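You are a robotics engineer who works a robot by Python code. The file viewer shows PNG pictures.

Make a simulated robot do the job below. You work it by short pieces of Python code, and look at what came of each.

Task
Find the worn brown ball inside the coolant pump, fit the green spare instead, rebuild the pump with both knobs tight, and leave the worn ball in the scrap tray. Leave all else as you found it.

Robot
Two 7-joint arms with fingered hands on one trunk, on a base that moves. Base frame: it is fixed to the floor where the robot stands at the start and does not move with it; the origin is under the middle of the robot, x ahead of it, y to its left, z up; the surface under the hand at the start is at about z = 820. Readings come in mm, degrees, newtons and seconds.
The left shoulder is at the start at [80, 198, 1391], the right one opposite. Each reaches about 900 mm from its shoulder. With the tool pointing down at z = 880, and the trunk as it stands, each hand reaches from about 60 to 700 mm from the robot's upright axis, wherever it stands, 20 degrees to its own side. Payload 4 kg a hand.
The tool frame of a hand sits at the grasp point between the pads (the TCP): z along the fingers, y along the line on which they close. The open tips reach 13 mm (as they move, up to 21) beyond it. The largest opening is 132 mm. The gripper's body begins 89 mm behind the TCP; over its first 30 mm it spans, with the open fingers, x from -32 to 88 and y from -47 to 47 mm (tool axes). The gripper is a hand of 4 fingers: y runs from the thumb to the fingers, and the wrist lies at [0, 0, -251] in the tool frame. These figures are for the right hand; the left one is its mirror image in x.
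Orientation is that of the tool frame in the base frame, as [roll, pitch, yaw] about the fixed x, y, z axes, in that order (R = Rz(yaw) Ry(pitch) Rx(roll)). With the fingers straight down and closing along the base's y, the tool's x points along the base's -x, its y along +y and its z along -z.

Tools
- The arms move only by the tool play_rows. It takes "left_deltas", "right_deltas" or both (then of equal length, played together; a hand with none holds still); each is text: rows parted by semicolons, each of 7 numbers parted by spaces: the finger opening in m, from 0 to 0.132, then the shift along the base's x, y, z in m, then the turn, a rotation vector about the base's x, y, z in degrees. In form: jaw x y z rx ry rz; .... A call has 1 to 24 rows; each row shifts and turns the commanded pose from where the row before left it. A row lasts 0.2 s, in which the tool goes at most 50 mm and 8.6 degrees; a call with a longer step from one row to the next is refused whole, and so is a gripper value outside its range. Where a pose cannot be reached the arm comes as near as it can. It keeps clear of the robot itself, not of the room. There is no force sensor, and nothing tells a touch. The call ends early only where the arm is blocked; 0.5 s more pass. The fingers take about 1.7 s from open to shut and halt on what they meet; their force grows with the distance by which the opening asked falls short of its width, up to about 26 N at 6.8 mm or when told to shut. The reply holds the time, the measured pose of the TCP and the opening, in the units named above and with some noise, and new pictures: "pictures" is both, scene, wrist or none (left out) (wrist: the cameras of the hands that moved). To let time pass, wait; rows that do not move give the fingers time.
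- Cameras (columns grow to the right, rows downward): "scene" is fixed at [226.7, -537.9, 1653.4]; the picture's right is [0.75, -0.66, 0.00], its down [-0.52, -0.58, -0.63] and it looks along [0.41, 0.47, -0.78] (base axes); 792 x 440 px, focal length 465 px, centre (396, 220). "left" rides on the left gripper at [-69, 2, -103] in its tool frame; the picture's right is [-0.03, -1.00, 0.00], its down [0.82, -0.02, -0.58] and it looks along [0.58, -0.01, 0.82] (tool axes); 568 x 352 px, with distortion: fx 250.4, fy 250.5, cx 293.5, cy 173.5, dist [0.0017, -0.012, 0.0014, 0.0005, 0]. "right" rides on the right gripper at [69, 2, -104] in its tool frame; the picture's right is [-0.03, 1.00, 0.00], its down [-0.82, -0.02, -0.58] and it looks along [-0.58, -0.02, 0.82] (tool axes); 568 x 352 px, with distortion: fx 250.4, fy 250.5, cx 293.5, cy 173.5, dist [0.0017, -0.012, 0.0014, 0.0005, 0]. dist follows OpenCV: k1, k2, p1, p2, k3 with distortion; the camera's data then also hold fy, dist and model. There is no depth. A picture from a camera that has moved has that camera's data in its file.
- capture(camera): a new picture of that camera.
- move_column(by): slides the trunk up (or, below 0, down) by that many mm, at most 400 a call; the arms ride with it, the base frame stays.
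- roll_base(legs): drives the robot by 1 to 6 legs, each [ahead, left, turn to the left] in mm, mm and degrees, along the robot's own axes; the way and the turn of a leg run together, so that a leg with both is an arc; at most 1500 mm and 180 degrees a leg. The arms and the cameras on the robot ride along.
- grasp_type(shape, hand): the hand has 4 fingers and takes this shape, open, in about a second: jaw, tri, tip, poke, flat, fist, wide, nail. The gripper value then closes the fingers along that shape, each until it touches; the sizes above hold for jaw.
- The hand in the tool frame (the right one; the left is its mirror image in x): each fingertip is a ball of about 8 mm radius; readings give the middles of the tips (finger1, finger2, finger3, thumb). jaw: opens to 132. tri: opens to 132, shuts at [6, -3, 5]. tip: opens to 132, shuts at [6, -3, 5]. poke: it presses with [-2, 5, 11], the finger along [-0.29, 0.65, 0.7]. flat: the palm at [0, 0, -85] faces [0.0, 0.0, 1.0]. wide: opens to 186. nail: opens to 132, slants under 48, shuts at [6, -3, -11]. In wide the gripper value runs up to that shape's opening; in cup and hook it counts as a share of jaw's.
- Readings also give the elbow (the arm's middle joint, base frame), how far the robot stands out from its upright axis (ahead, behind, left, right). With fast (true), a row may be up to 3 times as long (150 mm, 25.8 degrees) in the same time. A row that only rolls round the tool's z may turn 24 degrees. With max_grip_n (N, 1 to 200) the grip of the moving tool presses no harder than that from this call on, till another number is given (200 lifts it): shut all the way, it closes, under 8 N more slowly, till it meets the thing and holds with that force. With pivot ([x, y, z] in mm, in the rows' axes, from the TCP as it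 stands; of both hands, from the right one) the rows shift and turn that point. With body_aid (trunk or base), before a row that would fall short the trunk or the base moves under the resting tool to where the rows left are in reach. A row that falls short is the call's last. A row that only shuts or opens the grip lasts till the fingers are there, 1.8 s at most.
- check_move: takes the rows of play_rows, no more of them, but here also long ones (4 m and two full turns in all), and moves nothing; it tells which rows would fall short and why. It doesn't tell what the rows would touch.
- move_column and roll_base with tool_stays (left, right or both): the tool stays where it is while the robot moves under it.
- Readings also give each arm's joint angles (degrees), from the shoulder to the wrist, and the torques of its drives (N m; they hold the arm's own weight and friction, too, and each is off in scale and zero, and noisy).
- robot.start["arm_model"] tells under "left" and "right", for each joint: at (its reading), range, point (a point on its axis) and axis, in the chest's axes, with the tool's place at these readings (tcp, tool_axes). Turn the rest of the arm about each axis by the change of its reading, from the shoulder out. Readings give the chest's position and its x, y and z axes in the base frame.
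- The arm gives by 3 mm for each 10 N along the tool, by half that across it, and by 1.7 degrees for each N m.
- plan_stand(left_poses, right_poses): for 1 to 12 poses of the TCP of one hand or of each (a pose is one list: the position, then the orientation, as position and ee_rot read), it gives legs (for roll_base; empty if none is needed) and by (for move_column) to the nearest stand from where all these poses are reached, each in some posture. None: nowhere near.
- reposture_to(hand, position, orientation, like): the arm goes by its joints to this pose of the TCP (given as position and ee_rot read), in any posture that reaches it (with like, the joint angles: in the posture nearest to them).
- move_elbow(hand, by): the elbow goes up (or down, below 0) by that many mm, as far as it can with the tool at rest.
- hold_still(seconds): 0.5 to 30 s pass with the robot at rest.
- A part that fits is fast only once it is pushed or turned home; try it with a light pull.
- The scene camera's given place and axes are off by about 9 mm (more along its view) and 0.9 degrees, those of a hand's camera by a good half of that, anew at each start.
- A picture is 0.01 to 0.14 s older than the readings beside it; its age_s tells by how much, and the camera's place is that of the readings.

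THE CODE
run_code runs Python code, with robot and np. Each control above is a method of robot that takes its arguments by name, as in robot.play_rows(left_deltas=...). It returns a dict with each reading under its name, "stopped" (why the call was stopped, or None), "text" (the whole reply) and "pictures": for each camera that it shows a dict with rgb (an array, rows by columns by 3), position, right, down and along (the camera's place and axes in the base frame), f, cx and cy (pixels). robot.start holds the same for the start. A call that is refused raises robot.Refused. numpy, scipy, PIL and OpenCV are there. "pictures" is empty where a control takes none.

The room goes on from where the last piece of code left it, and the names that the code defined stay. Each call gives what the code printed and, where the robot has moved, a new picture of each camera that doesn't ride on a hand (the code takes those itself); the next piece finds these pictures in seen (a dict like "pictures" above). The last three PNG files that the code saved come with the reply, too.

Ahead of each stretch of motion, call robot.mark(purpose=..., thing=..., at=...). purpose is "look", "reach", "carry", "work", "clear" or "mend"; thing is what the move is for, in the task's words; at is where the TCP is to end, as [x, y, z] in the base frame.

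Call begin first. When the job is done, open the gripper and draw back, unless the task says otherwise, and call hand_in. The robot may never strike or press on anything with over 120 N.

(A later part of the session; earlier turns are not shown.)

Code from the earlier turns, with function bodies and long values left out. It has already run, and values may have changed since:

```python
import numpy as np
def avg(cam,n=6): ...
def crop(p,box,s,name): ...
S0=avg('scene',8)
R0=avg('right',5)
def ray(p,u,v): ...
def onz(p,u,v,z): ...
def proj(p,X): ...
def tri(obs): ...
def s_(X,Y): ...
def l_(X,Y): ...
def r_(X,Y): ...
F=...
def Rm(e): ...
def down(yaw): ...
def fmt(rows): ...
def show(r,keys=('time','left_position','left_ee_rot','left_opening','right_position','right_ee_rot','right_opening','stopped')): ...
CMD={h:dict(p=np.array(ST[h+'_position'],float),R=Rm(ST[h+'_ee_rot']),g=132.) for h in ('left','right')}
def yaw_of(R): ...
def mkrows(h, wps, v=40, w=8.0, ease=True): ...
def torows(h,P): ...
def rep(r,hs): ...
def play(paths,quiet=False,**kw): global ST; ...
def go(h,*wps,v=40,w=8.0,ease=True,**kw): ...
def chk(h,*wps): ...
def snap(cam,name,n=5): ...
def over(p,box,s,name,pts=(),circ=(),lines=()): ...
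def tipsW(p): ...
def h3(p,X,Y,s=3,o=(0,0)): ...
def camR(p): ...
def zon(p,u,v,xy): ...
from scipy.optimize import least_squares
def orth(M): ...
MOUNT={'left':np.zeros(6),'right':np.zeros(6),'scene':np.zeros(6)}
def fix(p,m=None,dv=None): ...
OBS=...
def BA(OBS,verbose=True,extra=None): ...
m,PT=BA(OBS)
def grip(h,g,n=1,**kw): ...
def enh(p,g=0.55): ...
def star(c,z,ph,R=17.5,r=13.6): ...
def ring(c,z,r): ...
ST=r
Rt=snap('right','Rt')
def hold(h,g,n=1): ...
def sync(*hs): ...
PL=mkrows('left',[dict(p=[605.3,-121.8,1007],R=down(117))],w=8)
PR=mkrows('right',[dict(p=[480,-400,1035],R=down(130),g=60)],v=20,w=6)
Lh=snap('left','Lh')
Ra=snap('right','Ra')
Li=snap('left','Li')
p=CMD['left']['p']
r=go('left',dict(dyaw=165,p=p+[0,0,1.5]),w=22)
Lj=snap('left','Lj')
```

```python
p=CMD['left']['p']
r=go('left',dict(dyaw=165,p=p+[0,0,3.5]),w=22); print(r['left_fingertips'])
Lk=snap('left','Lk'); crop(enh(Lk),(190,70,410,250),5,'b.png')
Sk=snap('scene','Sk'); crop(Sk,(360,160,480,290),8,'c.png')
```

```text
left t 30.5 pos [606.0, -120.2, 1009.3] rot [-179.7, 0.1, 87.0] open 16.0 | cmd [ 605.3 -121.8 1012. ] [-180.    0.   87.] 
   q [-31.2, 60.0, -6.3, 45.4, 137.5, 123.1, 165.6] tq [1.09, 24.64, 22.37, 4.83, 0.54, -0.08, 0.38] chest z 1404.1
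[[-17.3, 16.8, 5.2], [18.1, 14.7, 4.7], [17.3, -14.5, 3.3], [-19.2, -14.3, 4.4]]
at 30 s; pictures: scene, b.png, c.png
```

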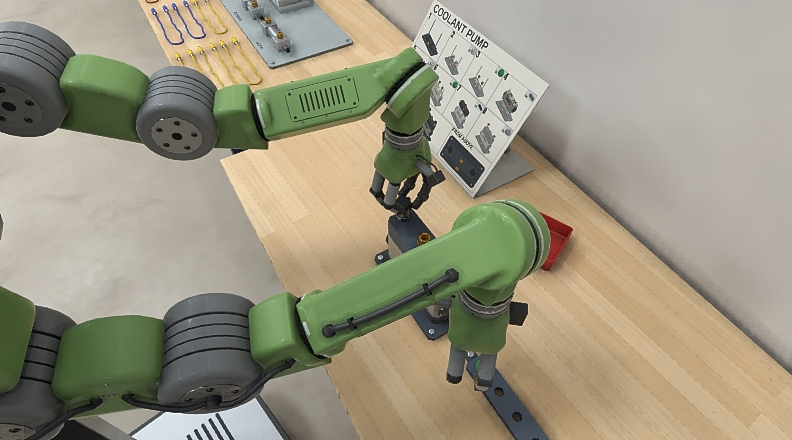

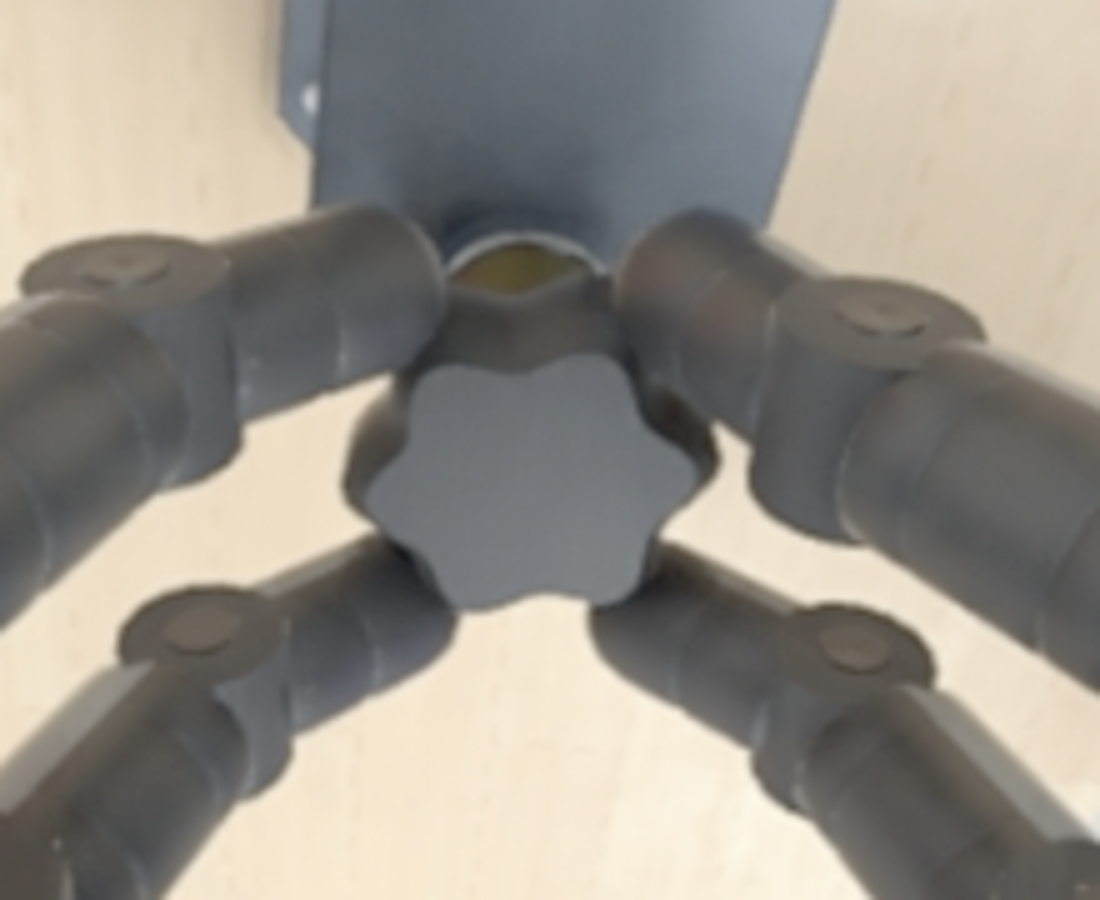

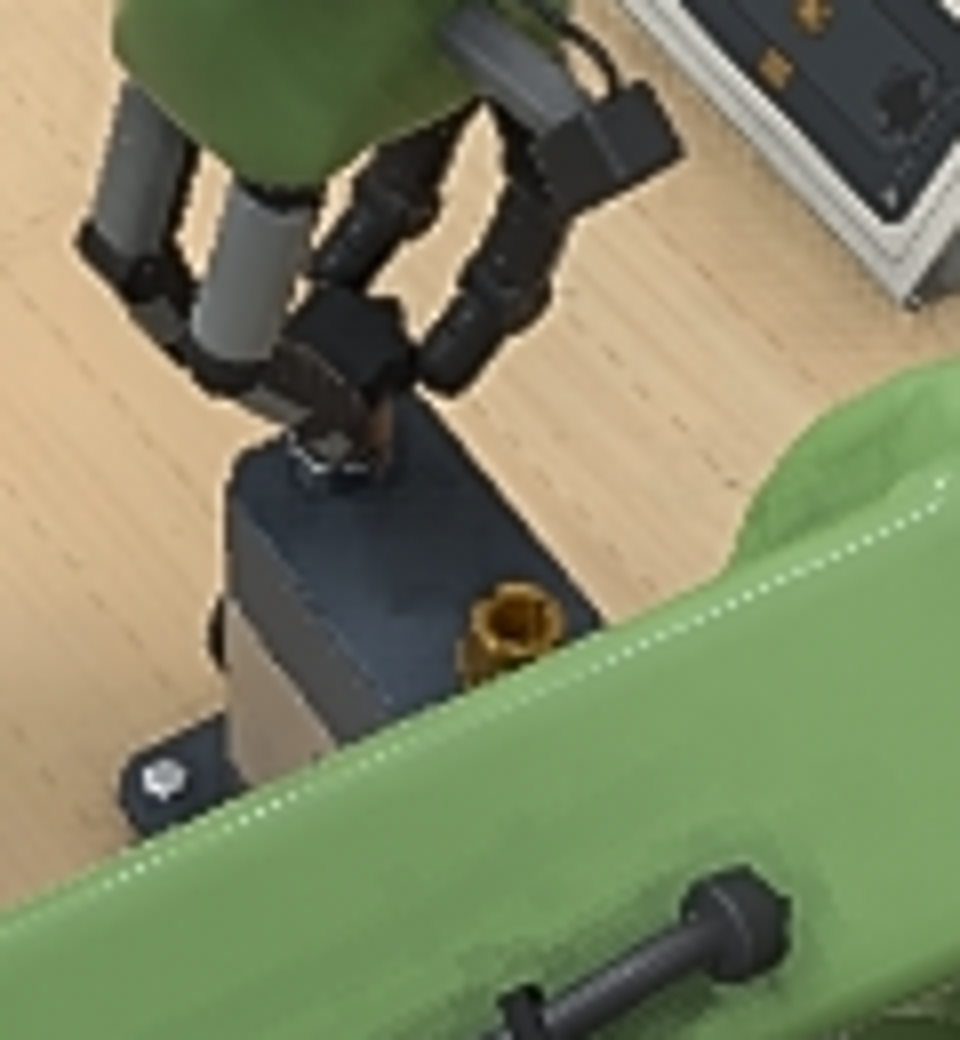

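```python
def rewind(h,xy,z,dyaw,g=34):
    p=np.array([*xy,z],float)
    P=hold(h,g)+mkrows(h,[dict(p=p,dyaw=dyaw,g=g)],w=23.5)
    P=[(a,b,g) for a,b,_ in P]
    return play({h:P},quiet=True)
def stroke(h,dyaw,dz,w=23.5,f=12,quiet=False):
    P=hold(h,0)+[(a,b,0) for a,b,_ in mkrows(h,[dict(p=CMD[h]['p']+[0,0,dz],dyaw=dyaw)],w=w)]
    return play({h:P},max_grip_n=f,quiet=quiet)
KL=np.array([605.4,-121.6])
TURNL=666
r=rewind('left',KL,1009.3,-330); rep(r,['left'])
r=stroke('left',330,4.5); TURNL+=330; print(r['left_fingertips'])
Lk=snap('left','Lk2'); crop(enh(Lk),(190,70,410,250),5,'b.png')
```

```text
left t 35.2 pos [606.2, -121.8, 1009.6] rot [-179.8, 0.0, 116.5] open 36.5 | cmd [ 605.4 -121.6 1009.3] [-180.    0.  117.] 
   q [-31.3, 52.5, 15.7, 28.4, 139.7, 119.1, -162.5] tq [2.14, 20.43, 19.85, 2.41, -0.09, -0.19, 0.28] chest z 1393.8
left t 39.6 pos [606.7, -121.6, 1011.2] rot [-179.6, -0.1, 87.1] open 16.2 | cmd [ 605.4 -121.6 1013.8] [-180.    0.   87.] 
   q [-31.3, 59.8, -5.0, 46.2, 135.5, 126.2, 163.8] tq [1.56, 26.53, 24.5, 4.78, 0.4, 0.24, 0.25] chest z 1394.0
[[-18.2, 13.6, 4.1], [18.1, 13.6, 3.6], [18.3, -14.2, 3.7], [-19.6, -12.2, 4.1]]
at 40 s; pictures: scene, b.png
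```

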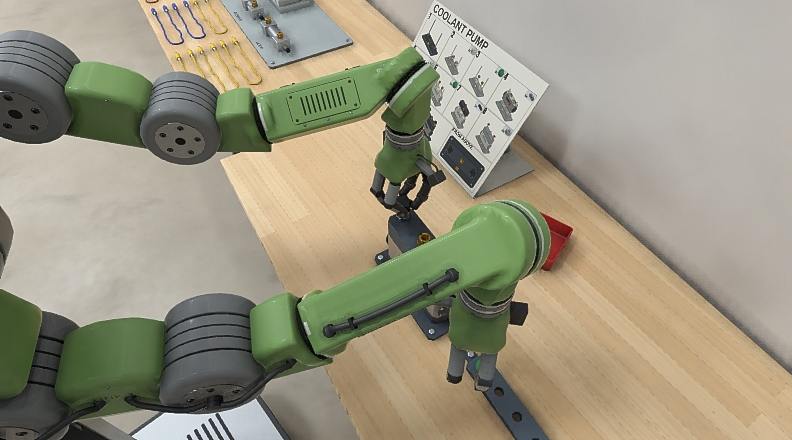

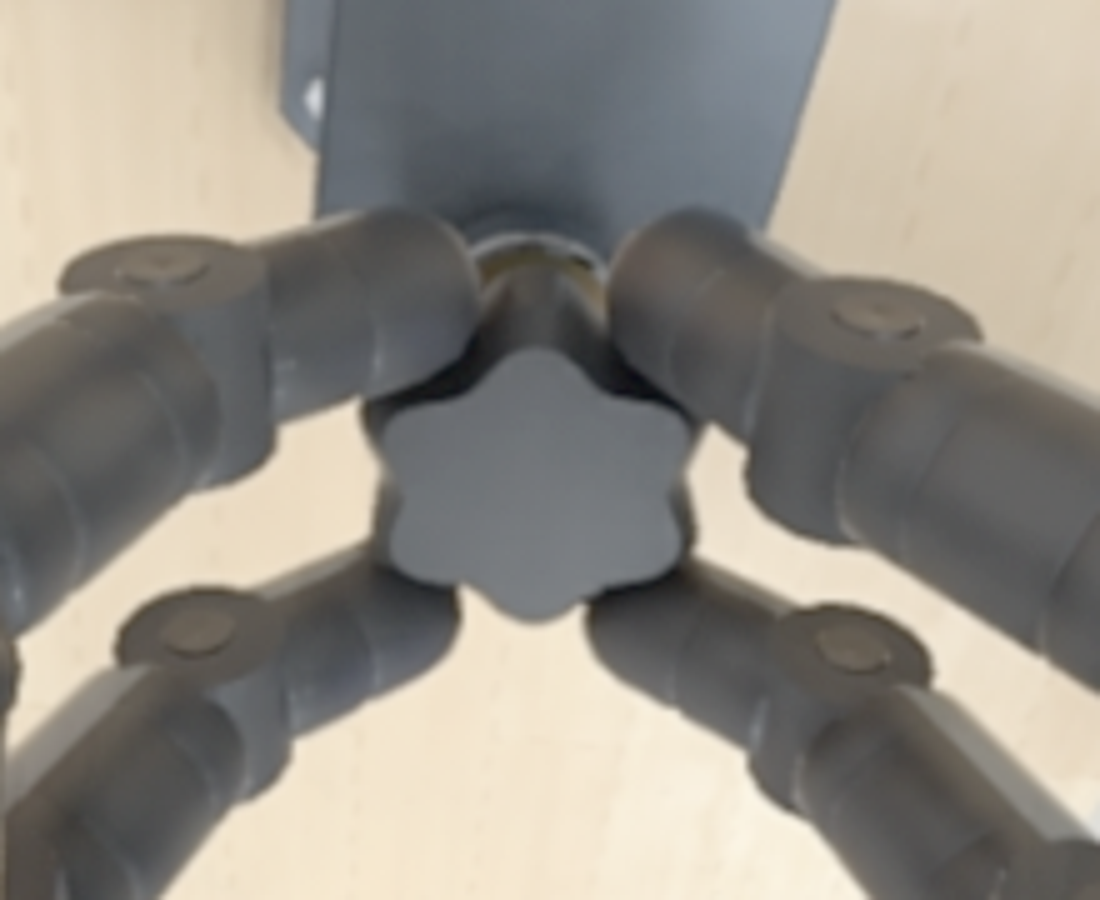

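```python
for i in range(3):
    z=ST['left_position'][2]-0.3
    rewind('left',KL,z,-330)
    r=stroke('left',330,4.8); TURNL+=330
    lag=CMD['left']['p'][2]-r['left_position'][2]; print(TURNL,'lag',lag,r['left_fingertips'])
    if lag<1.5 or r['left_joint torques'][1]<23: break
Lk=snap('left','Lk3'); crop(enh(Lk),(190,70,410,250),5,'b.png')
Sk=snap('scene','Sk'); crop(Sk,(360,160,480,290),8,'c.png')
```

```text
left t 48.7 pos [605.3, -123.3, 1014.6] rot [-179.4, 0.0, 87.2] open 16.7 | cmd [ 605.4 -121.6 1015.7] [-180.    0.   87.] 
   q [-31.2, 60.0, -4.2, 46.7, 134.0, 128.8, 162.1] tq [2.8, 26.08, 25.06, 5.38, -0.24, -0.47, 0.17] chest z 1385.2
1326 lag 1.1000000000000227 [[-17.8, 16.3, 5.1], [17.4, 15.4, 5.0], [18.1, -16.3, 4.5], [-18.8, -15.0, 4.4]]
at 49 s; pictures: scene, b.png, c.png
```

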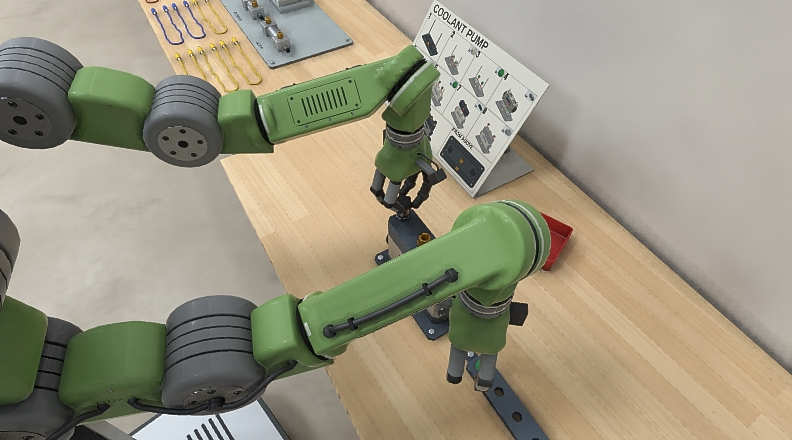

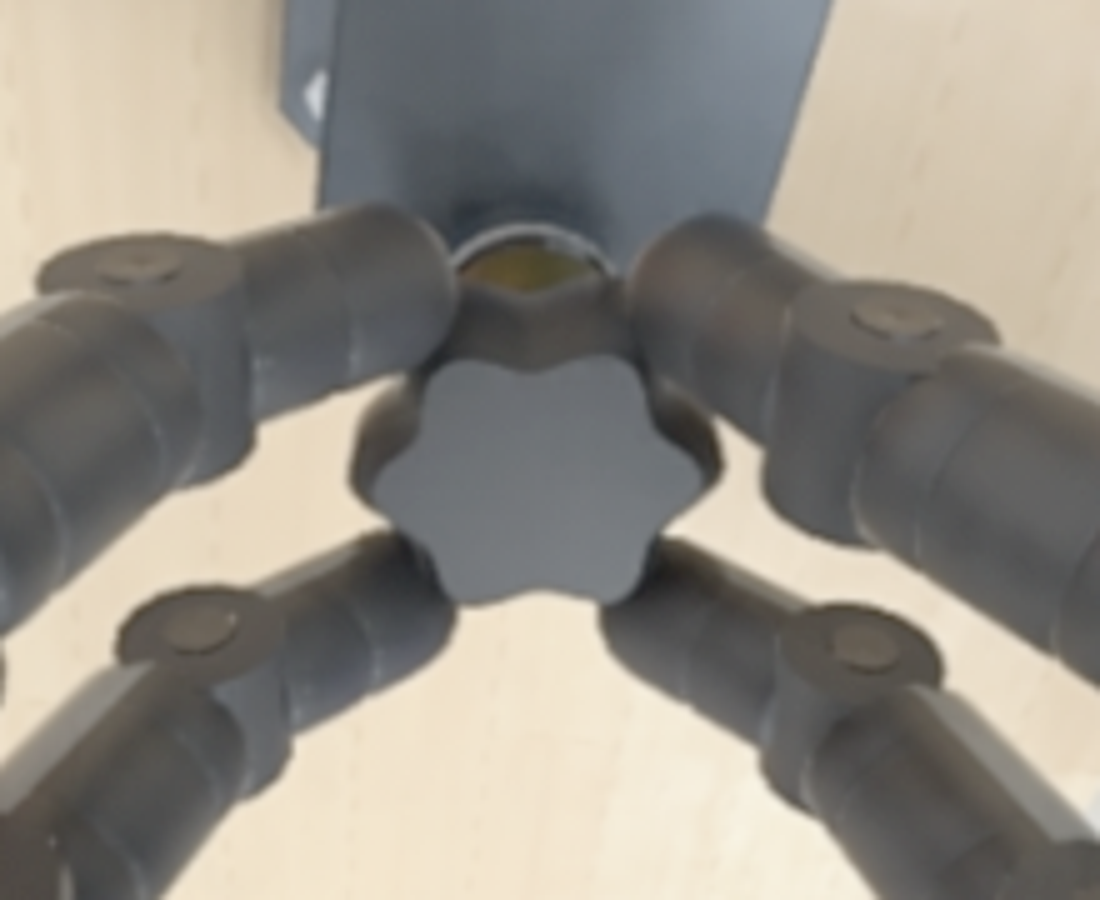

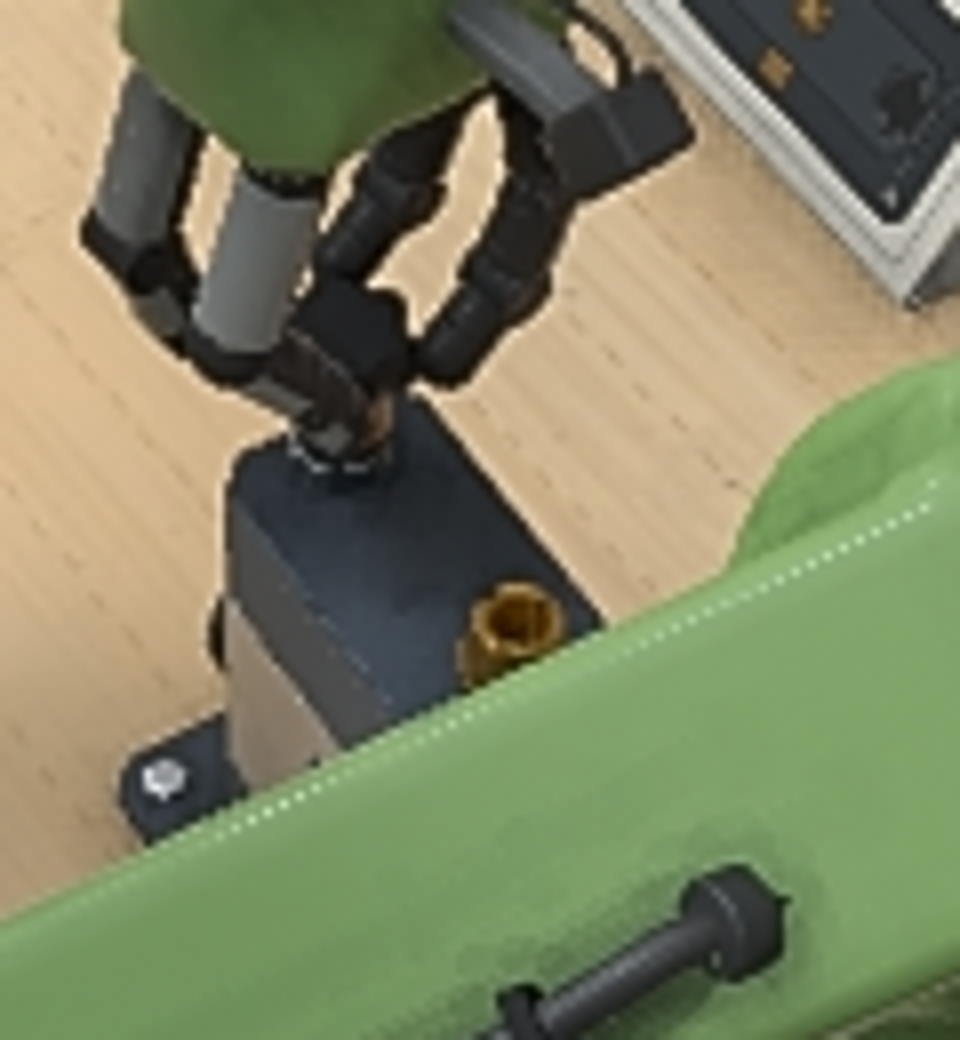

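```python
r=robot.hold_still(seconds=0.5); ST=r; rep(r,['left'])
```

```text
left t 49.2 pos [605.2, -123.3, 1014.6] rot [-179.5, 0.0, 87.0] open 16.7 | cmd [ 605.4 -121.6 1015.7] [-180.    0.   87.] 
   q [-31.2, 59.9, -4.1, 46.8, 134.0, 128.9, 161.9] tq [2.72, 26.82, 24.43, 5.12, -0.19, -0.49, 0.27] chest z 1385.2
at 49 s; pictures: scene
```

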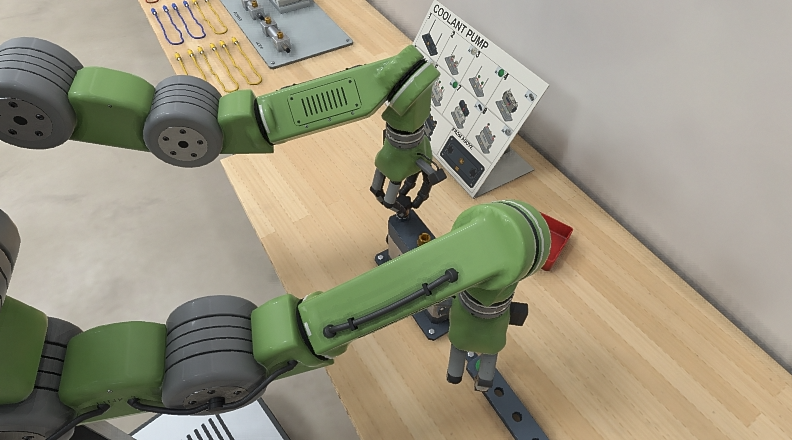

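```python
zL=1010.9
for i in range(3):
    zL+=1.5
    rewind('left',KL,zL,-330)
    r=stroke('left',330,4.5); TURNL+=330
    tq=r['left_joint torques']; print(TURNL,'load',tq[1]+tq[2]-39.8,r['left_fingertips'])
    if tq[1]+tq[2]-39.8<4.5: break
Lk=snap('left','Lk4'); crop(enh(Lk),(190,70,410,250),5,'b.png')
Sk=snap('scene','Sk'); crop(Sk,(360,160,480,290),8,'c.png')
```

```text
left t 58.4 pos [607.5, -121.5, 1017.1] rot [-179.8, -0.2, 86.9] open 16.7 | cmd [ 605.4 -121.6 1016.9] [-180.    0.   87.] 
   q [-31.4, 60.5, -3.7, 47.4, 131.9, 131.4, 160.3] tq [1.24, 20.71, 19.6, 2.43, 0.39, 0.17, 0.15] chest z 1377.2
1656 load 0.5100000000000051 [[-18.2, 17.0, 3.6], [18.7, 11.0, 5.5], [17.5, -12.2, 4.6], [-18.8, -16.3, 4.7]]
at 58 s; pictures: scene, b.png, c.png
```

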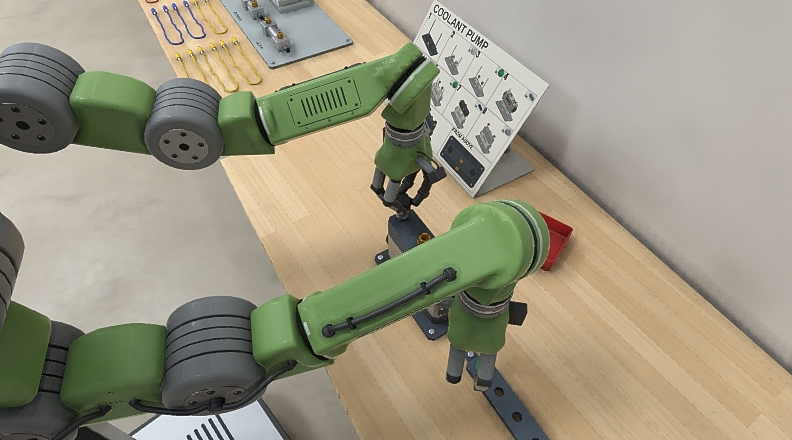

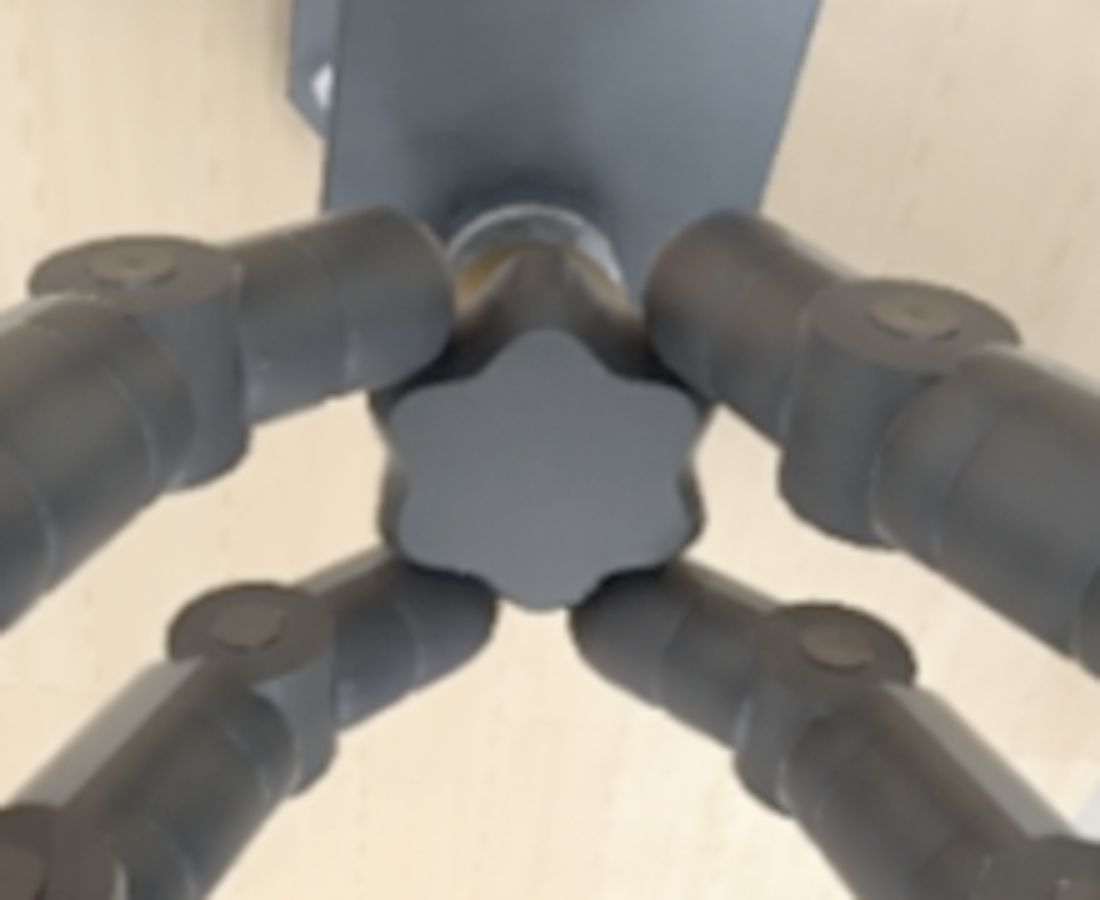

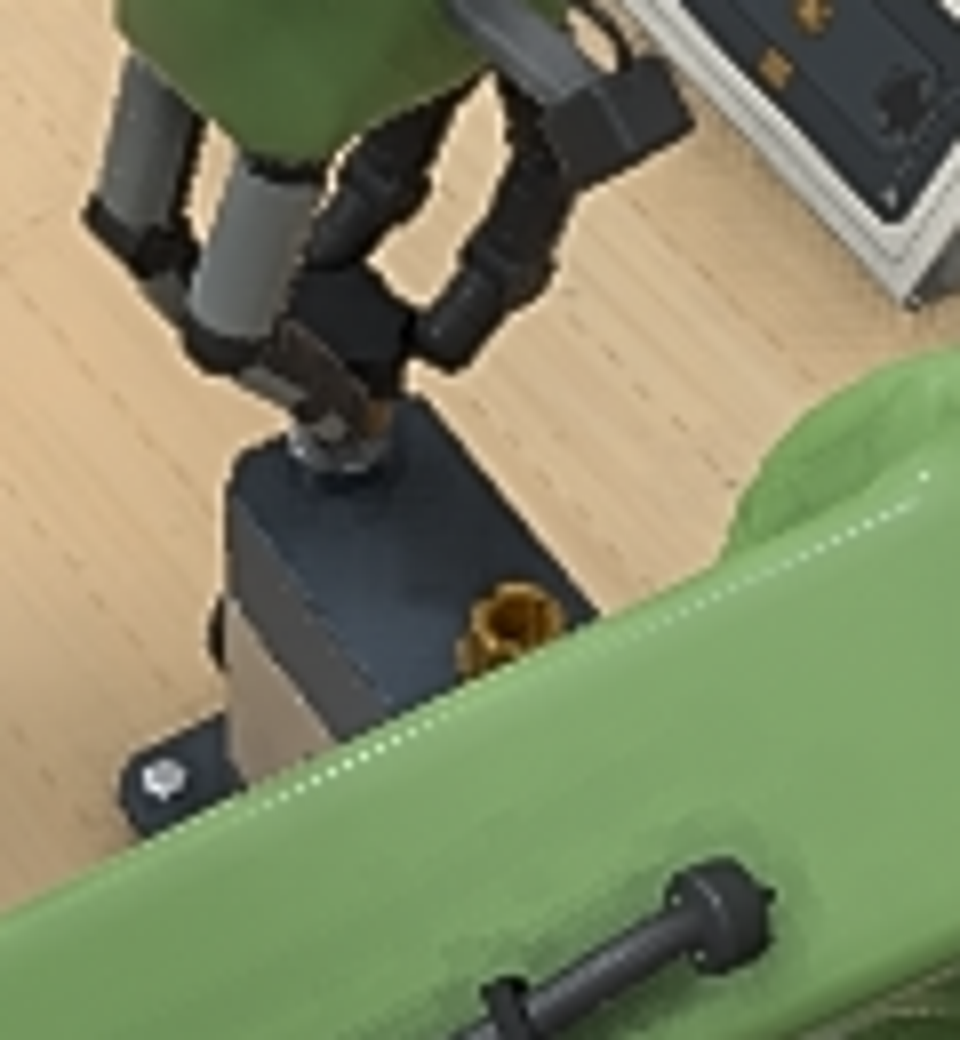

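```python
robot.mark(purpose='carry',thing='left knob',at=[590,10,860])
p=CMD['left']['p'].copy(); LKNOB_FREE=dict(p=p.copy(),R=CMD['left']['R'],view=Lk)
r=go('left',dict(p=p+[0,0,22],v=10),dict(p=[606,-85,1048],R=down(77),v=20)); print(r['left_fingertips'])
Lm=snap('left','Lm'); crop(enh(Lm,.7),(150,0,450,250),5,'b.png')
Sm=snap('scene','Sm'); crop(Sm,(360,140,480,270),8,'c.png')
```

```text
left t 60.0 pos [605.7, -84.0, 1050.1] rot [-179.9, 0.4, 76.8] open 17.0 | cmd [ 606.  -85. 1048.] [180.   0.  77.] 
   q [-28.0, 52.4, 6.2, 54.3, 120.4, 147.9, 135.0] tq [1.73, 20.36, 18.46, 2.61, 0.04, -0.51, 0.29] chest z 1377.1
[[-18.2, 17.0, 3.6], [18.7, 11.0, 5.5], [17.9, -13.3, 3.9], [-18.8, -16.3, 4.7]]
at 60 s; pictures: scene, b.png, c.png
```

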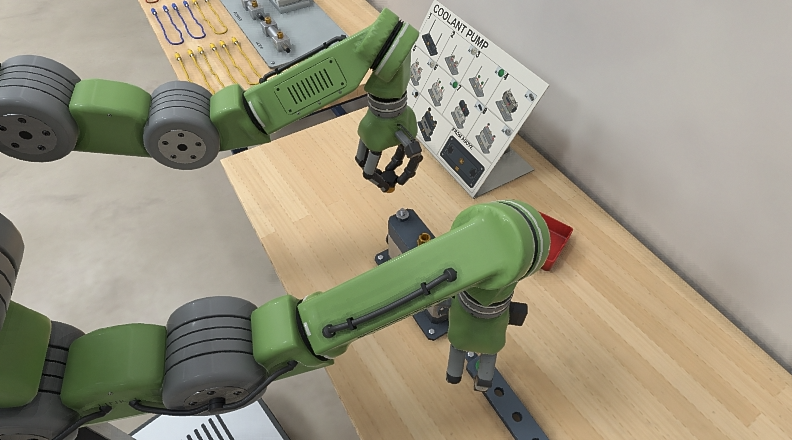

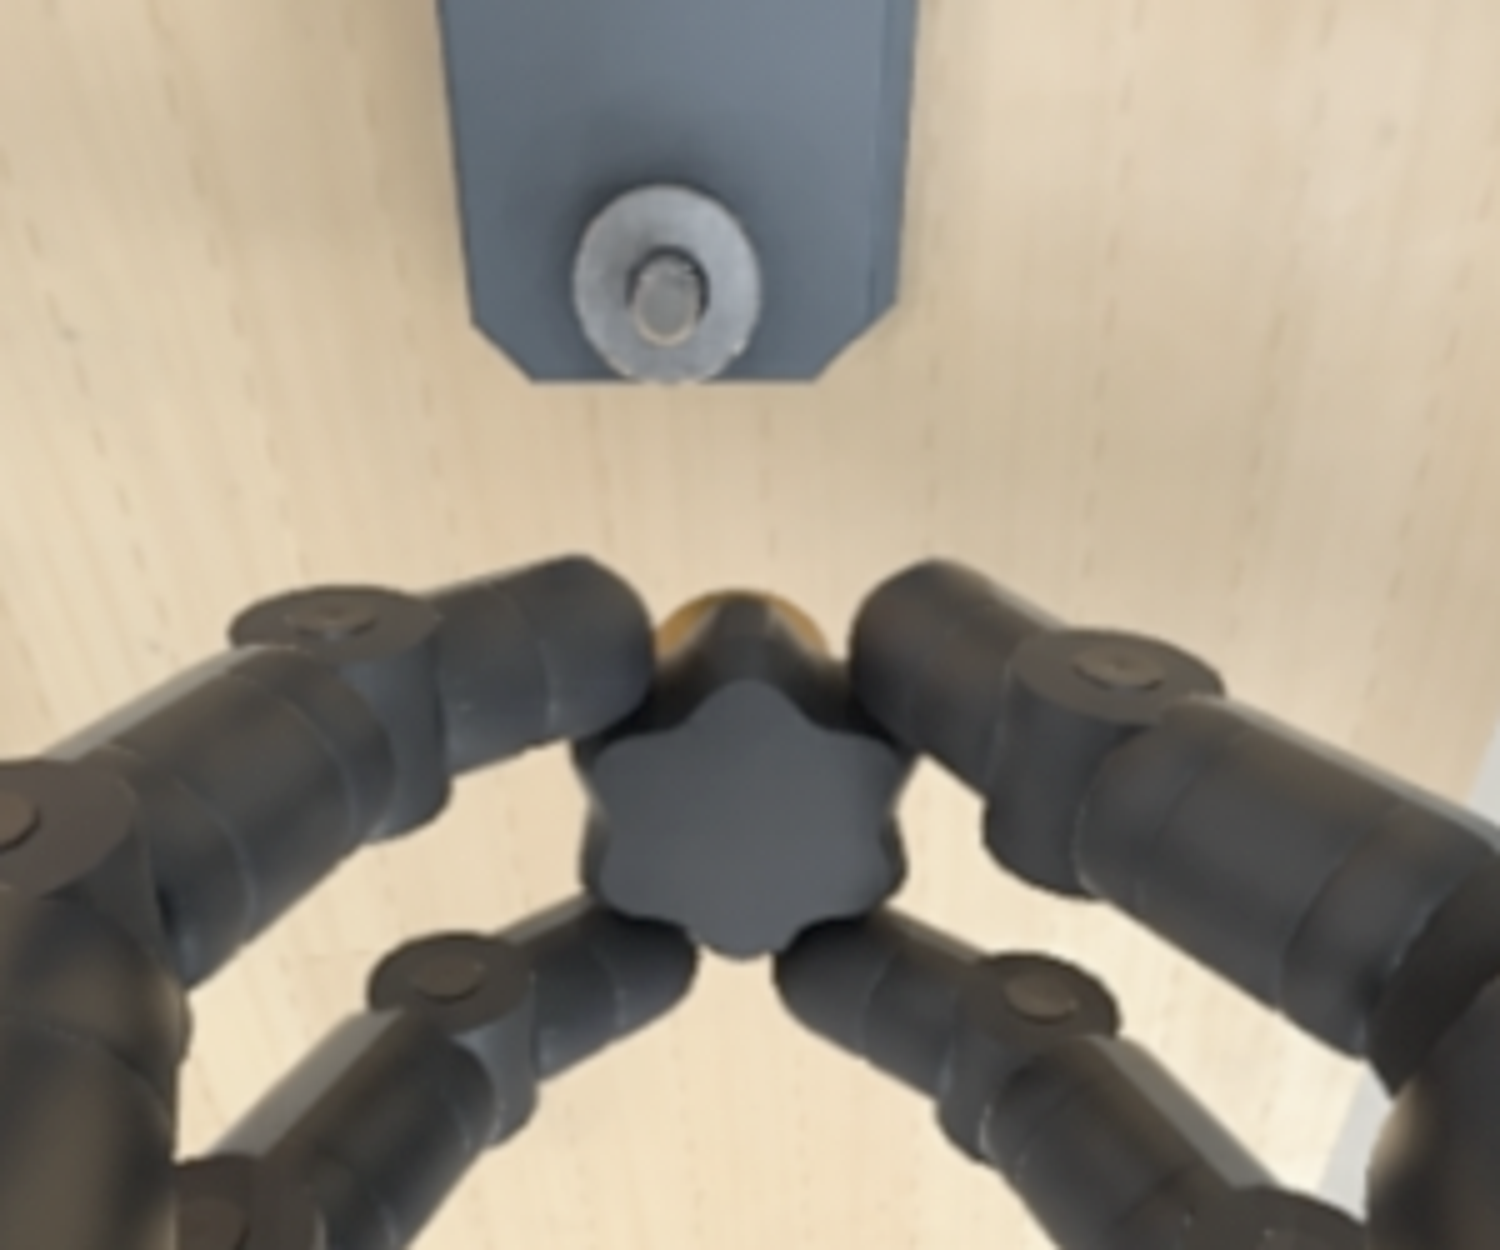

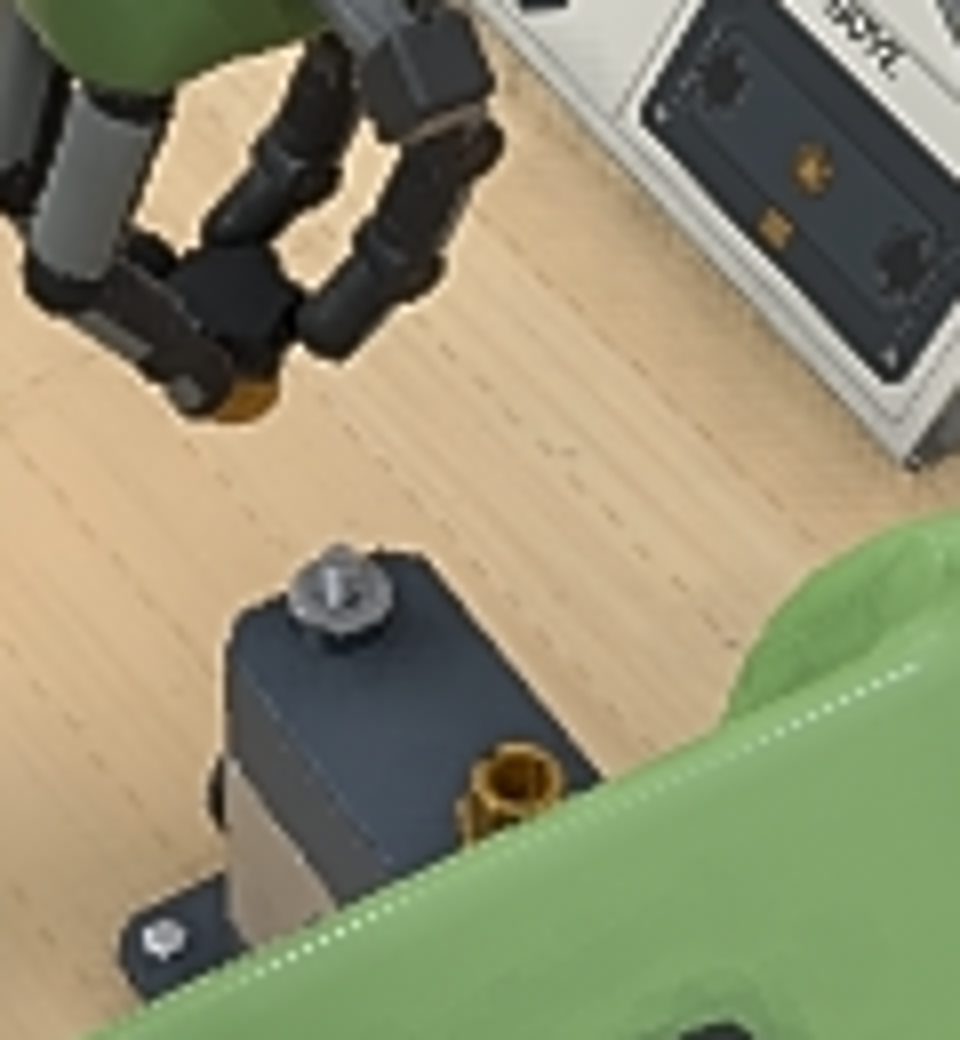

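```python
CMD['left']['g']=0
robot.mark(purpose='reach',thing='right knob',at=[574,-273,1007])
PL=mkrows('left',[dict(p=[612,-10,1030]),dict(p=[615,50,970]),dict(p=[615,70,900],R=down(87))],v=20)
PR=mkrows('right',[dict(p=[520,-335,1052],R=down(90),g=55),dict(p=[574,-273,1042],R=down(45),g=48)],v=20,w=8)
print(len(PL),len(PR))
r=play({'left':PL,'right':PR}); print(r['left_fingertips'])
Rb2=snap('right','Rb2'); crop(enh(Rb2,.7),(100,0,480,260),4,'a.png')
```

```text
13 12
left t 63.1 pos [614.8, 69.6, 902.3] rot [-180.0, 0.1, 87.0] open 16.1 | cmd [615.  70. 900.] [180.   0.  87.] 
   q [-13.4, 40.0, -3.1, 61.6, 137.9, 122.0, 148.4] tq [2.01, 17.57, 18.04, 2.57, -0.15, -0.36, 0.22] chest z 1386.9
right t 63.1 pos [573.8, -274.0, 1041.6] rot [-180.0, 0.2, 44.9] open 47.6 | cmd [ 574. -273. 1042.] [-180.    0.   45.] 
   q [8.6, 10.5, 61.0, 42.7, 116.6, 151.7, 153.3] tq [-0.49, 12.21, 9.92, 7.89, 0.0, -0.14, 0.01] chest z 1386.9
[[-18.2, 14.9, 3.5], [18.7, 11.0, 5.5], [17.9, -13.3, 3.9], [-18.8, -16.3, 4.7]]
at 63 s; pictures: scene, a.png
```

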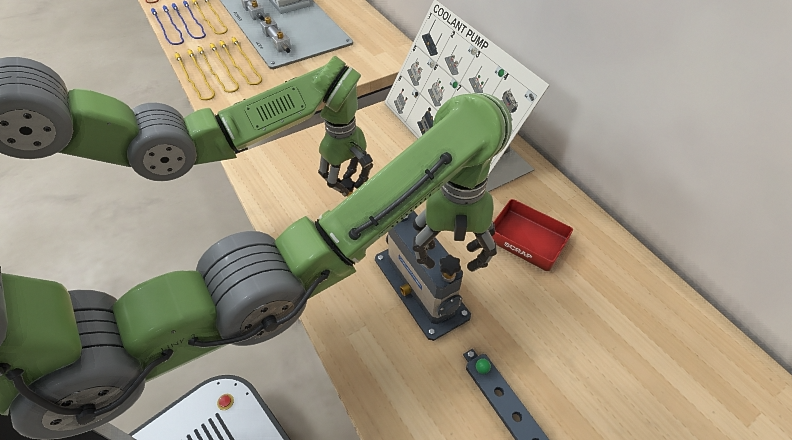

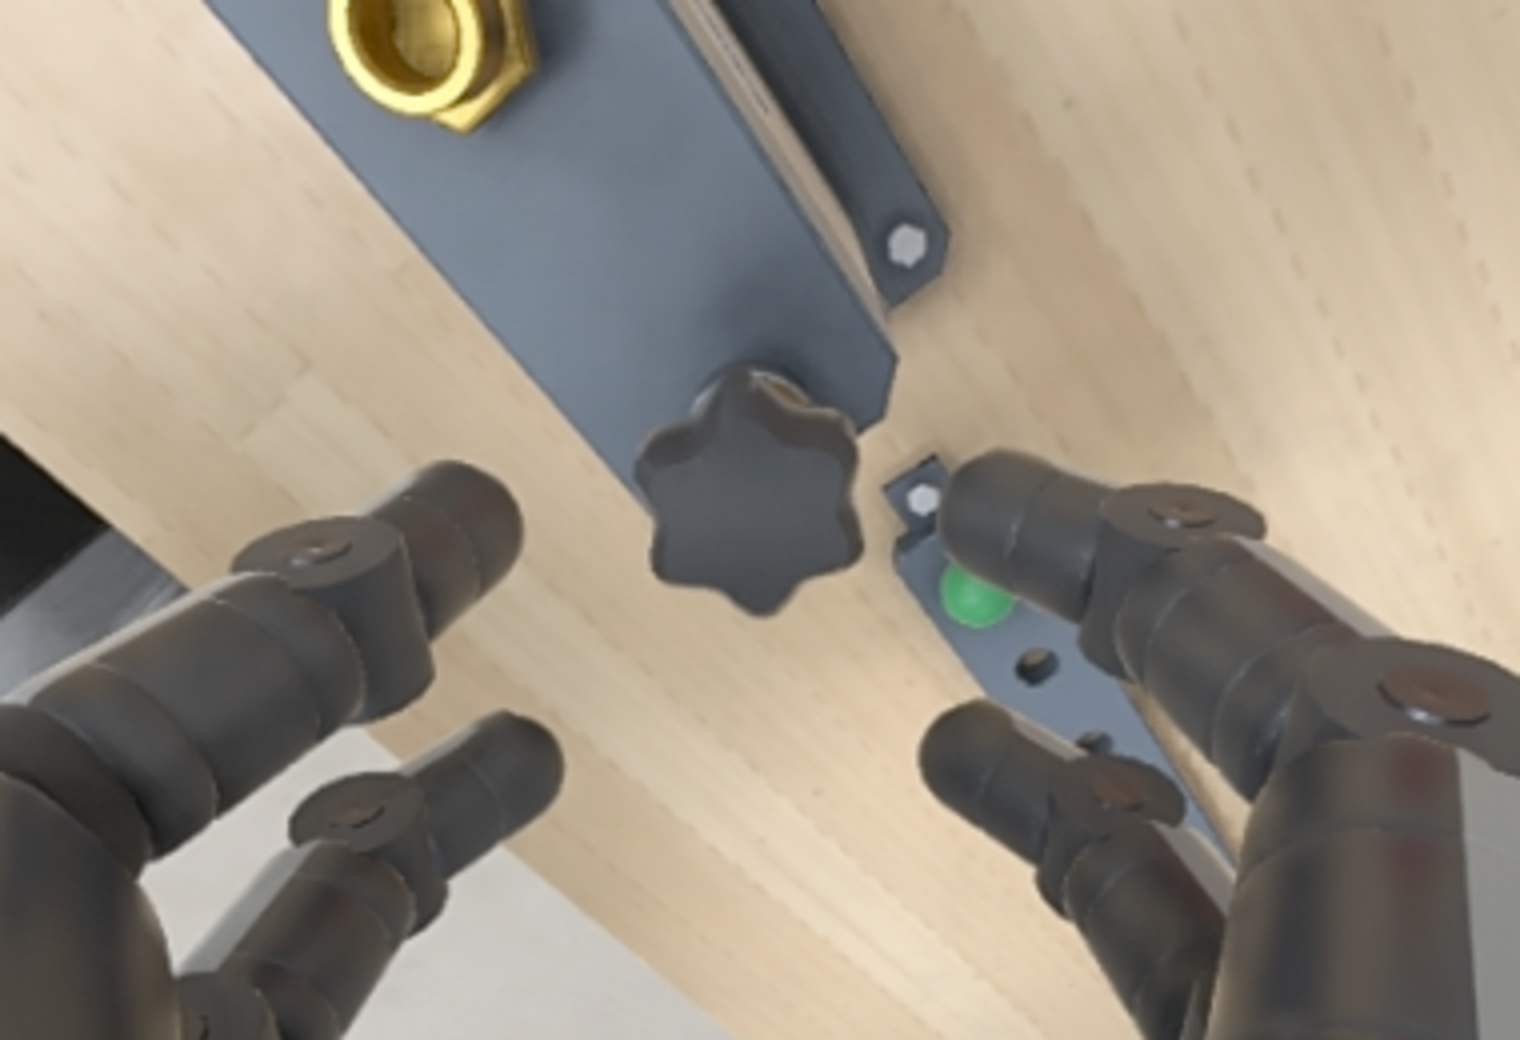

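```python
b2=lambda X,Y:h3(Rb2,X,Y,4,(100,0)); lm=lambda X,Y:h3(Lm,X,Y,5,(150,0)); lj=lambda X,Y:h3(Lj,X,Y,5,(190,70)); lh=lambda X,Y:h3(Lh,X,Y,6,(190,70))
OBS['A']=F['A']+[h3(Ra,1192,58)]; OBS['B']=F['B']+[h3(Ra,1283,229),b2(907,245)]
OBS['ball']=F['ball']+[h3(Ra,1014,338),b2(977,591)]; OBS['rackbolt']=F['rackbolt']+[h3(Ra,1073,273),b2(923,499)]
OBS['cc']=F['cover corner']+[h3(Ra,1507,92)]; OBS['bt']=F['body top']+[h3(Ra,1397,75)]; OBS['bb']=F['body bot']+[h3(Ra,1279,55)]
OBS['hole1']=[h3(Ra,920,395),b2(1036,665),(S0,997/2,783/2),h3(R0,349,434,2)]
OBS['knobR']=[b2(755,522),s_(541,470)]
OBS['outlet']=OBS['outlet'][:3]+[b2(408,24),lj(302,826)]
OBS['c1']=OBS['c1'][:4]+[lm(472,322),lh(376,236)]; OBS['c2']=OBS['c2'][:3]+[lm(532,381),lh(396,335)]
OBS['C']=F['C']+[lj(128,566)]; OBS['D']=OBS['D'][:4]+[lj(728,15)]
OBS['rodL']=[lm(666,313),(S0,360+341/8,140+553/8)]
OBS['c5']=[b2(897,358),s_(617,522)]
import inspect
def BA(OBS,verbose=True,extra=None):
    names=list(OBS); views=[]
    for v in OBS.values():
        for p,_,_ in v:
            if p['cam']!='scene' and not any(p is q for q in views): views.append(p)
    idx={id(p):i for i,p in enumerate(views)}; cams=['left','right','scene']
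    X0=np.array([tri([(fix(p),u,v) for p,u,v in OBS[k]])[0] for k in names])
    def unp(x): return dict(zip(cams,x[:18].reshape(3,6))),x[18:18+6*len(views)].reshape(-1,6),x[18+6*len(views):].reshape(-1,3)
    def f(x):
        m,dv,X=unp(x); res=[]
        fx={id(p):fix(p,m[p['cam']],dv[i]) for i,p in enumerate(views)}; sc=fix(S0,m['scene'])
        for k,Xk in zip(names,X):
            for p,u,v in OBS[k]: res+=list((proj(fx.get(id(p),sc),Xk)[0]-[u,v])/0.6)
        for c,s,a in zip(cams,(2.5,2.5,6),(.35,.35,.55)): res+=list(m[c][:3]/s)+list(m[c][3:]/a)
        res+=list((dv/[.8,.8,.8,.12,.12,.12]).ravel())
        if extra: res+=extra(m,dict(zip(names,X)))
        return np.array(res)
    x0=np.concatenate([np.concatenate([MOUNT[c] for c in cams]),np.zeros(6*len(views)),X0.ravel()])
    s=least_squares(f,x0,loss='soft_l1',f_scale=1.5); m,dv,X=unp(s.x)
    for i,p in enumerate(views): p['dv']=dv[i]
    sd=np.sqrt(np.diag(np.linalg.inv(s.jac.T@s.jac))); _,_,Xs=unp(sd)
    if verbose:
        for c in cams: print(c,m[c])
        i=0
        for k,Xk,sk in zip(names,X,Xs):
            n=len(OBS[k]); print(k,Xk,'sd',sk,'res',np.linalg.norm(s.fun[i:i+2*n].reshape(-1,2),axis=1)*.6); i+=2*n
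    return m,dict(zip(names,X))
def ex(m,X):
    r=[(X['knobL'][2]-X['knobR'][2])/.3]+list(((X['knobL']+X['knobR'])/2-X['outlet'])[:2]/.3)+list((X['knobL']-X['rodL'])[:2]/.3)
    r+=[(X[k][2]-X['A'][2])/.3 for k in 'BCD']+list(((X['A']+X['B']+X['C']+X['D'])/4-X['outlet'])[:2]/.4)
    r+=list((X['A']+X['D']-X['B']-X['C'])[:2]/.4)+[(X[k][2]-X['c1'][2])/.5 for k in ('c2','cc','c5')]
    r+=list((X['knobL'][:2]-[605.8,-121.3])/.6)+[(X['tcorner'][2]-820)/3]
    return r
m,PT=BA(OBS,extra=ex); MOUNT.update(m)
over(enh(fix(Rb2)),(170,70,400,230),6,'c.png',circ=[(t,7) for t in tipsW(Rb2)],lines=[star(PT['knobR'],PT['knobR'][2],50,16.5,13.3)])
```

```text
left [ 1.07  2.2  -0.02  0.3  -0.24 -0.36]
right [ 0.54  1.57 -1.38 -0.7   0.15 -0.27]
scene [-0.91  5.05 -2.61  0.08 -0.23  0.09]
knobL [ 606.32 -121.61 1007.9 ] sd [0.41 0.42 1.8 ] res [1.04 0.82 0.3  0.59 0.75]
outlet [ 591.41 -196.88  991.09] sd [0.46 0.48 1.93] res [0.21 0.57 0.97 0.12 0.49]
D [ 647.46 -107.16  834.58] sd [0.57 0.56 2.09] res [0.26 0.36 0.4  0.14 0.93]
c1 [ 634.33 -121.31  967.26] sd [0.44 0.47 1.86] res [0.79 0.3  0.59 0.28 0.55 0.12]
c2 [ 628.35 -112.72  967.47] sd [0.44 0.49 1.88] res [0.25 0.51 0.32 0.44 0.04]
A [ 534.91 -286.9   834.58] sd [0.76 0.75 2.08] res [0.25 0.38 0.14]
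B [ 610.13 -300.32  834.53] sd [0.76 0.74 2.09] res [0.14 0.74 0.5  0.54 0.3 ]
C [572.08 -94.02 834.6 ] sd [0.71 0.77 2.09] res [  0.2    1.17 151.15]
ball [ 553.37 -397.12  845.9 ] sd [0.94 0.9  2.33] res [0.23 0.26 0.42 0.28]
rackbolt [ 559.52 -364.84  830.45] sd [0.9  0.83 2.37] res [0.24 0.23 0.09 0.1 ]
inlet [ 549.19 -189.69  841.33] sd [2.44 1.57 3.7 ] res [0.13 0.09]
cc [ 547.24 -273.51  967.4 ] sd [0.99 0.82 1.9 ] res [0.56 0.54 0.15]
bt [ 547.64 -273.49  927.16] sd [1.16 0.84 2.24] res [0.69 0.14 0.16]
bb [ 548.94 -272.68  857.22] sd [1.27 0.87 2.65] res [0.46 0.04 0.2 ]
tcorner [465.4  417.15 818.68] sd [2.21 3.76 2.6 ] res [0.22 0.26 0.21]
hole1 [ 544.65 -444.14  834.71] sd [1.02 1.06 2.43] res [0.33 0.32 0.37 0.4 ]
knobR [ 576.64 -272.03 1007.91] sd [0.67 0.76 1.81] res [0.04 0.28]
rodL [ 606.24 -121.6   990.73] sd [0.47 0.49 2.49] res [0.23 0.09]
c5 [ 602.92 -281.83  967.21] sd [0.68 0.79 1.9 ] res [0.11 0.27]
at 63 s; pictures: c.png
```

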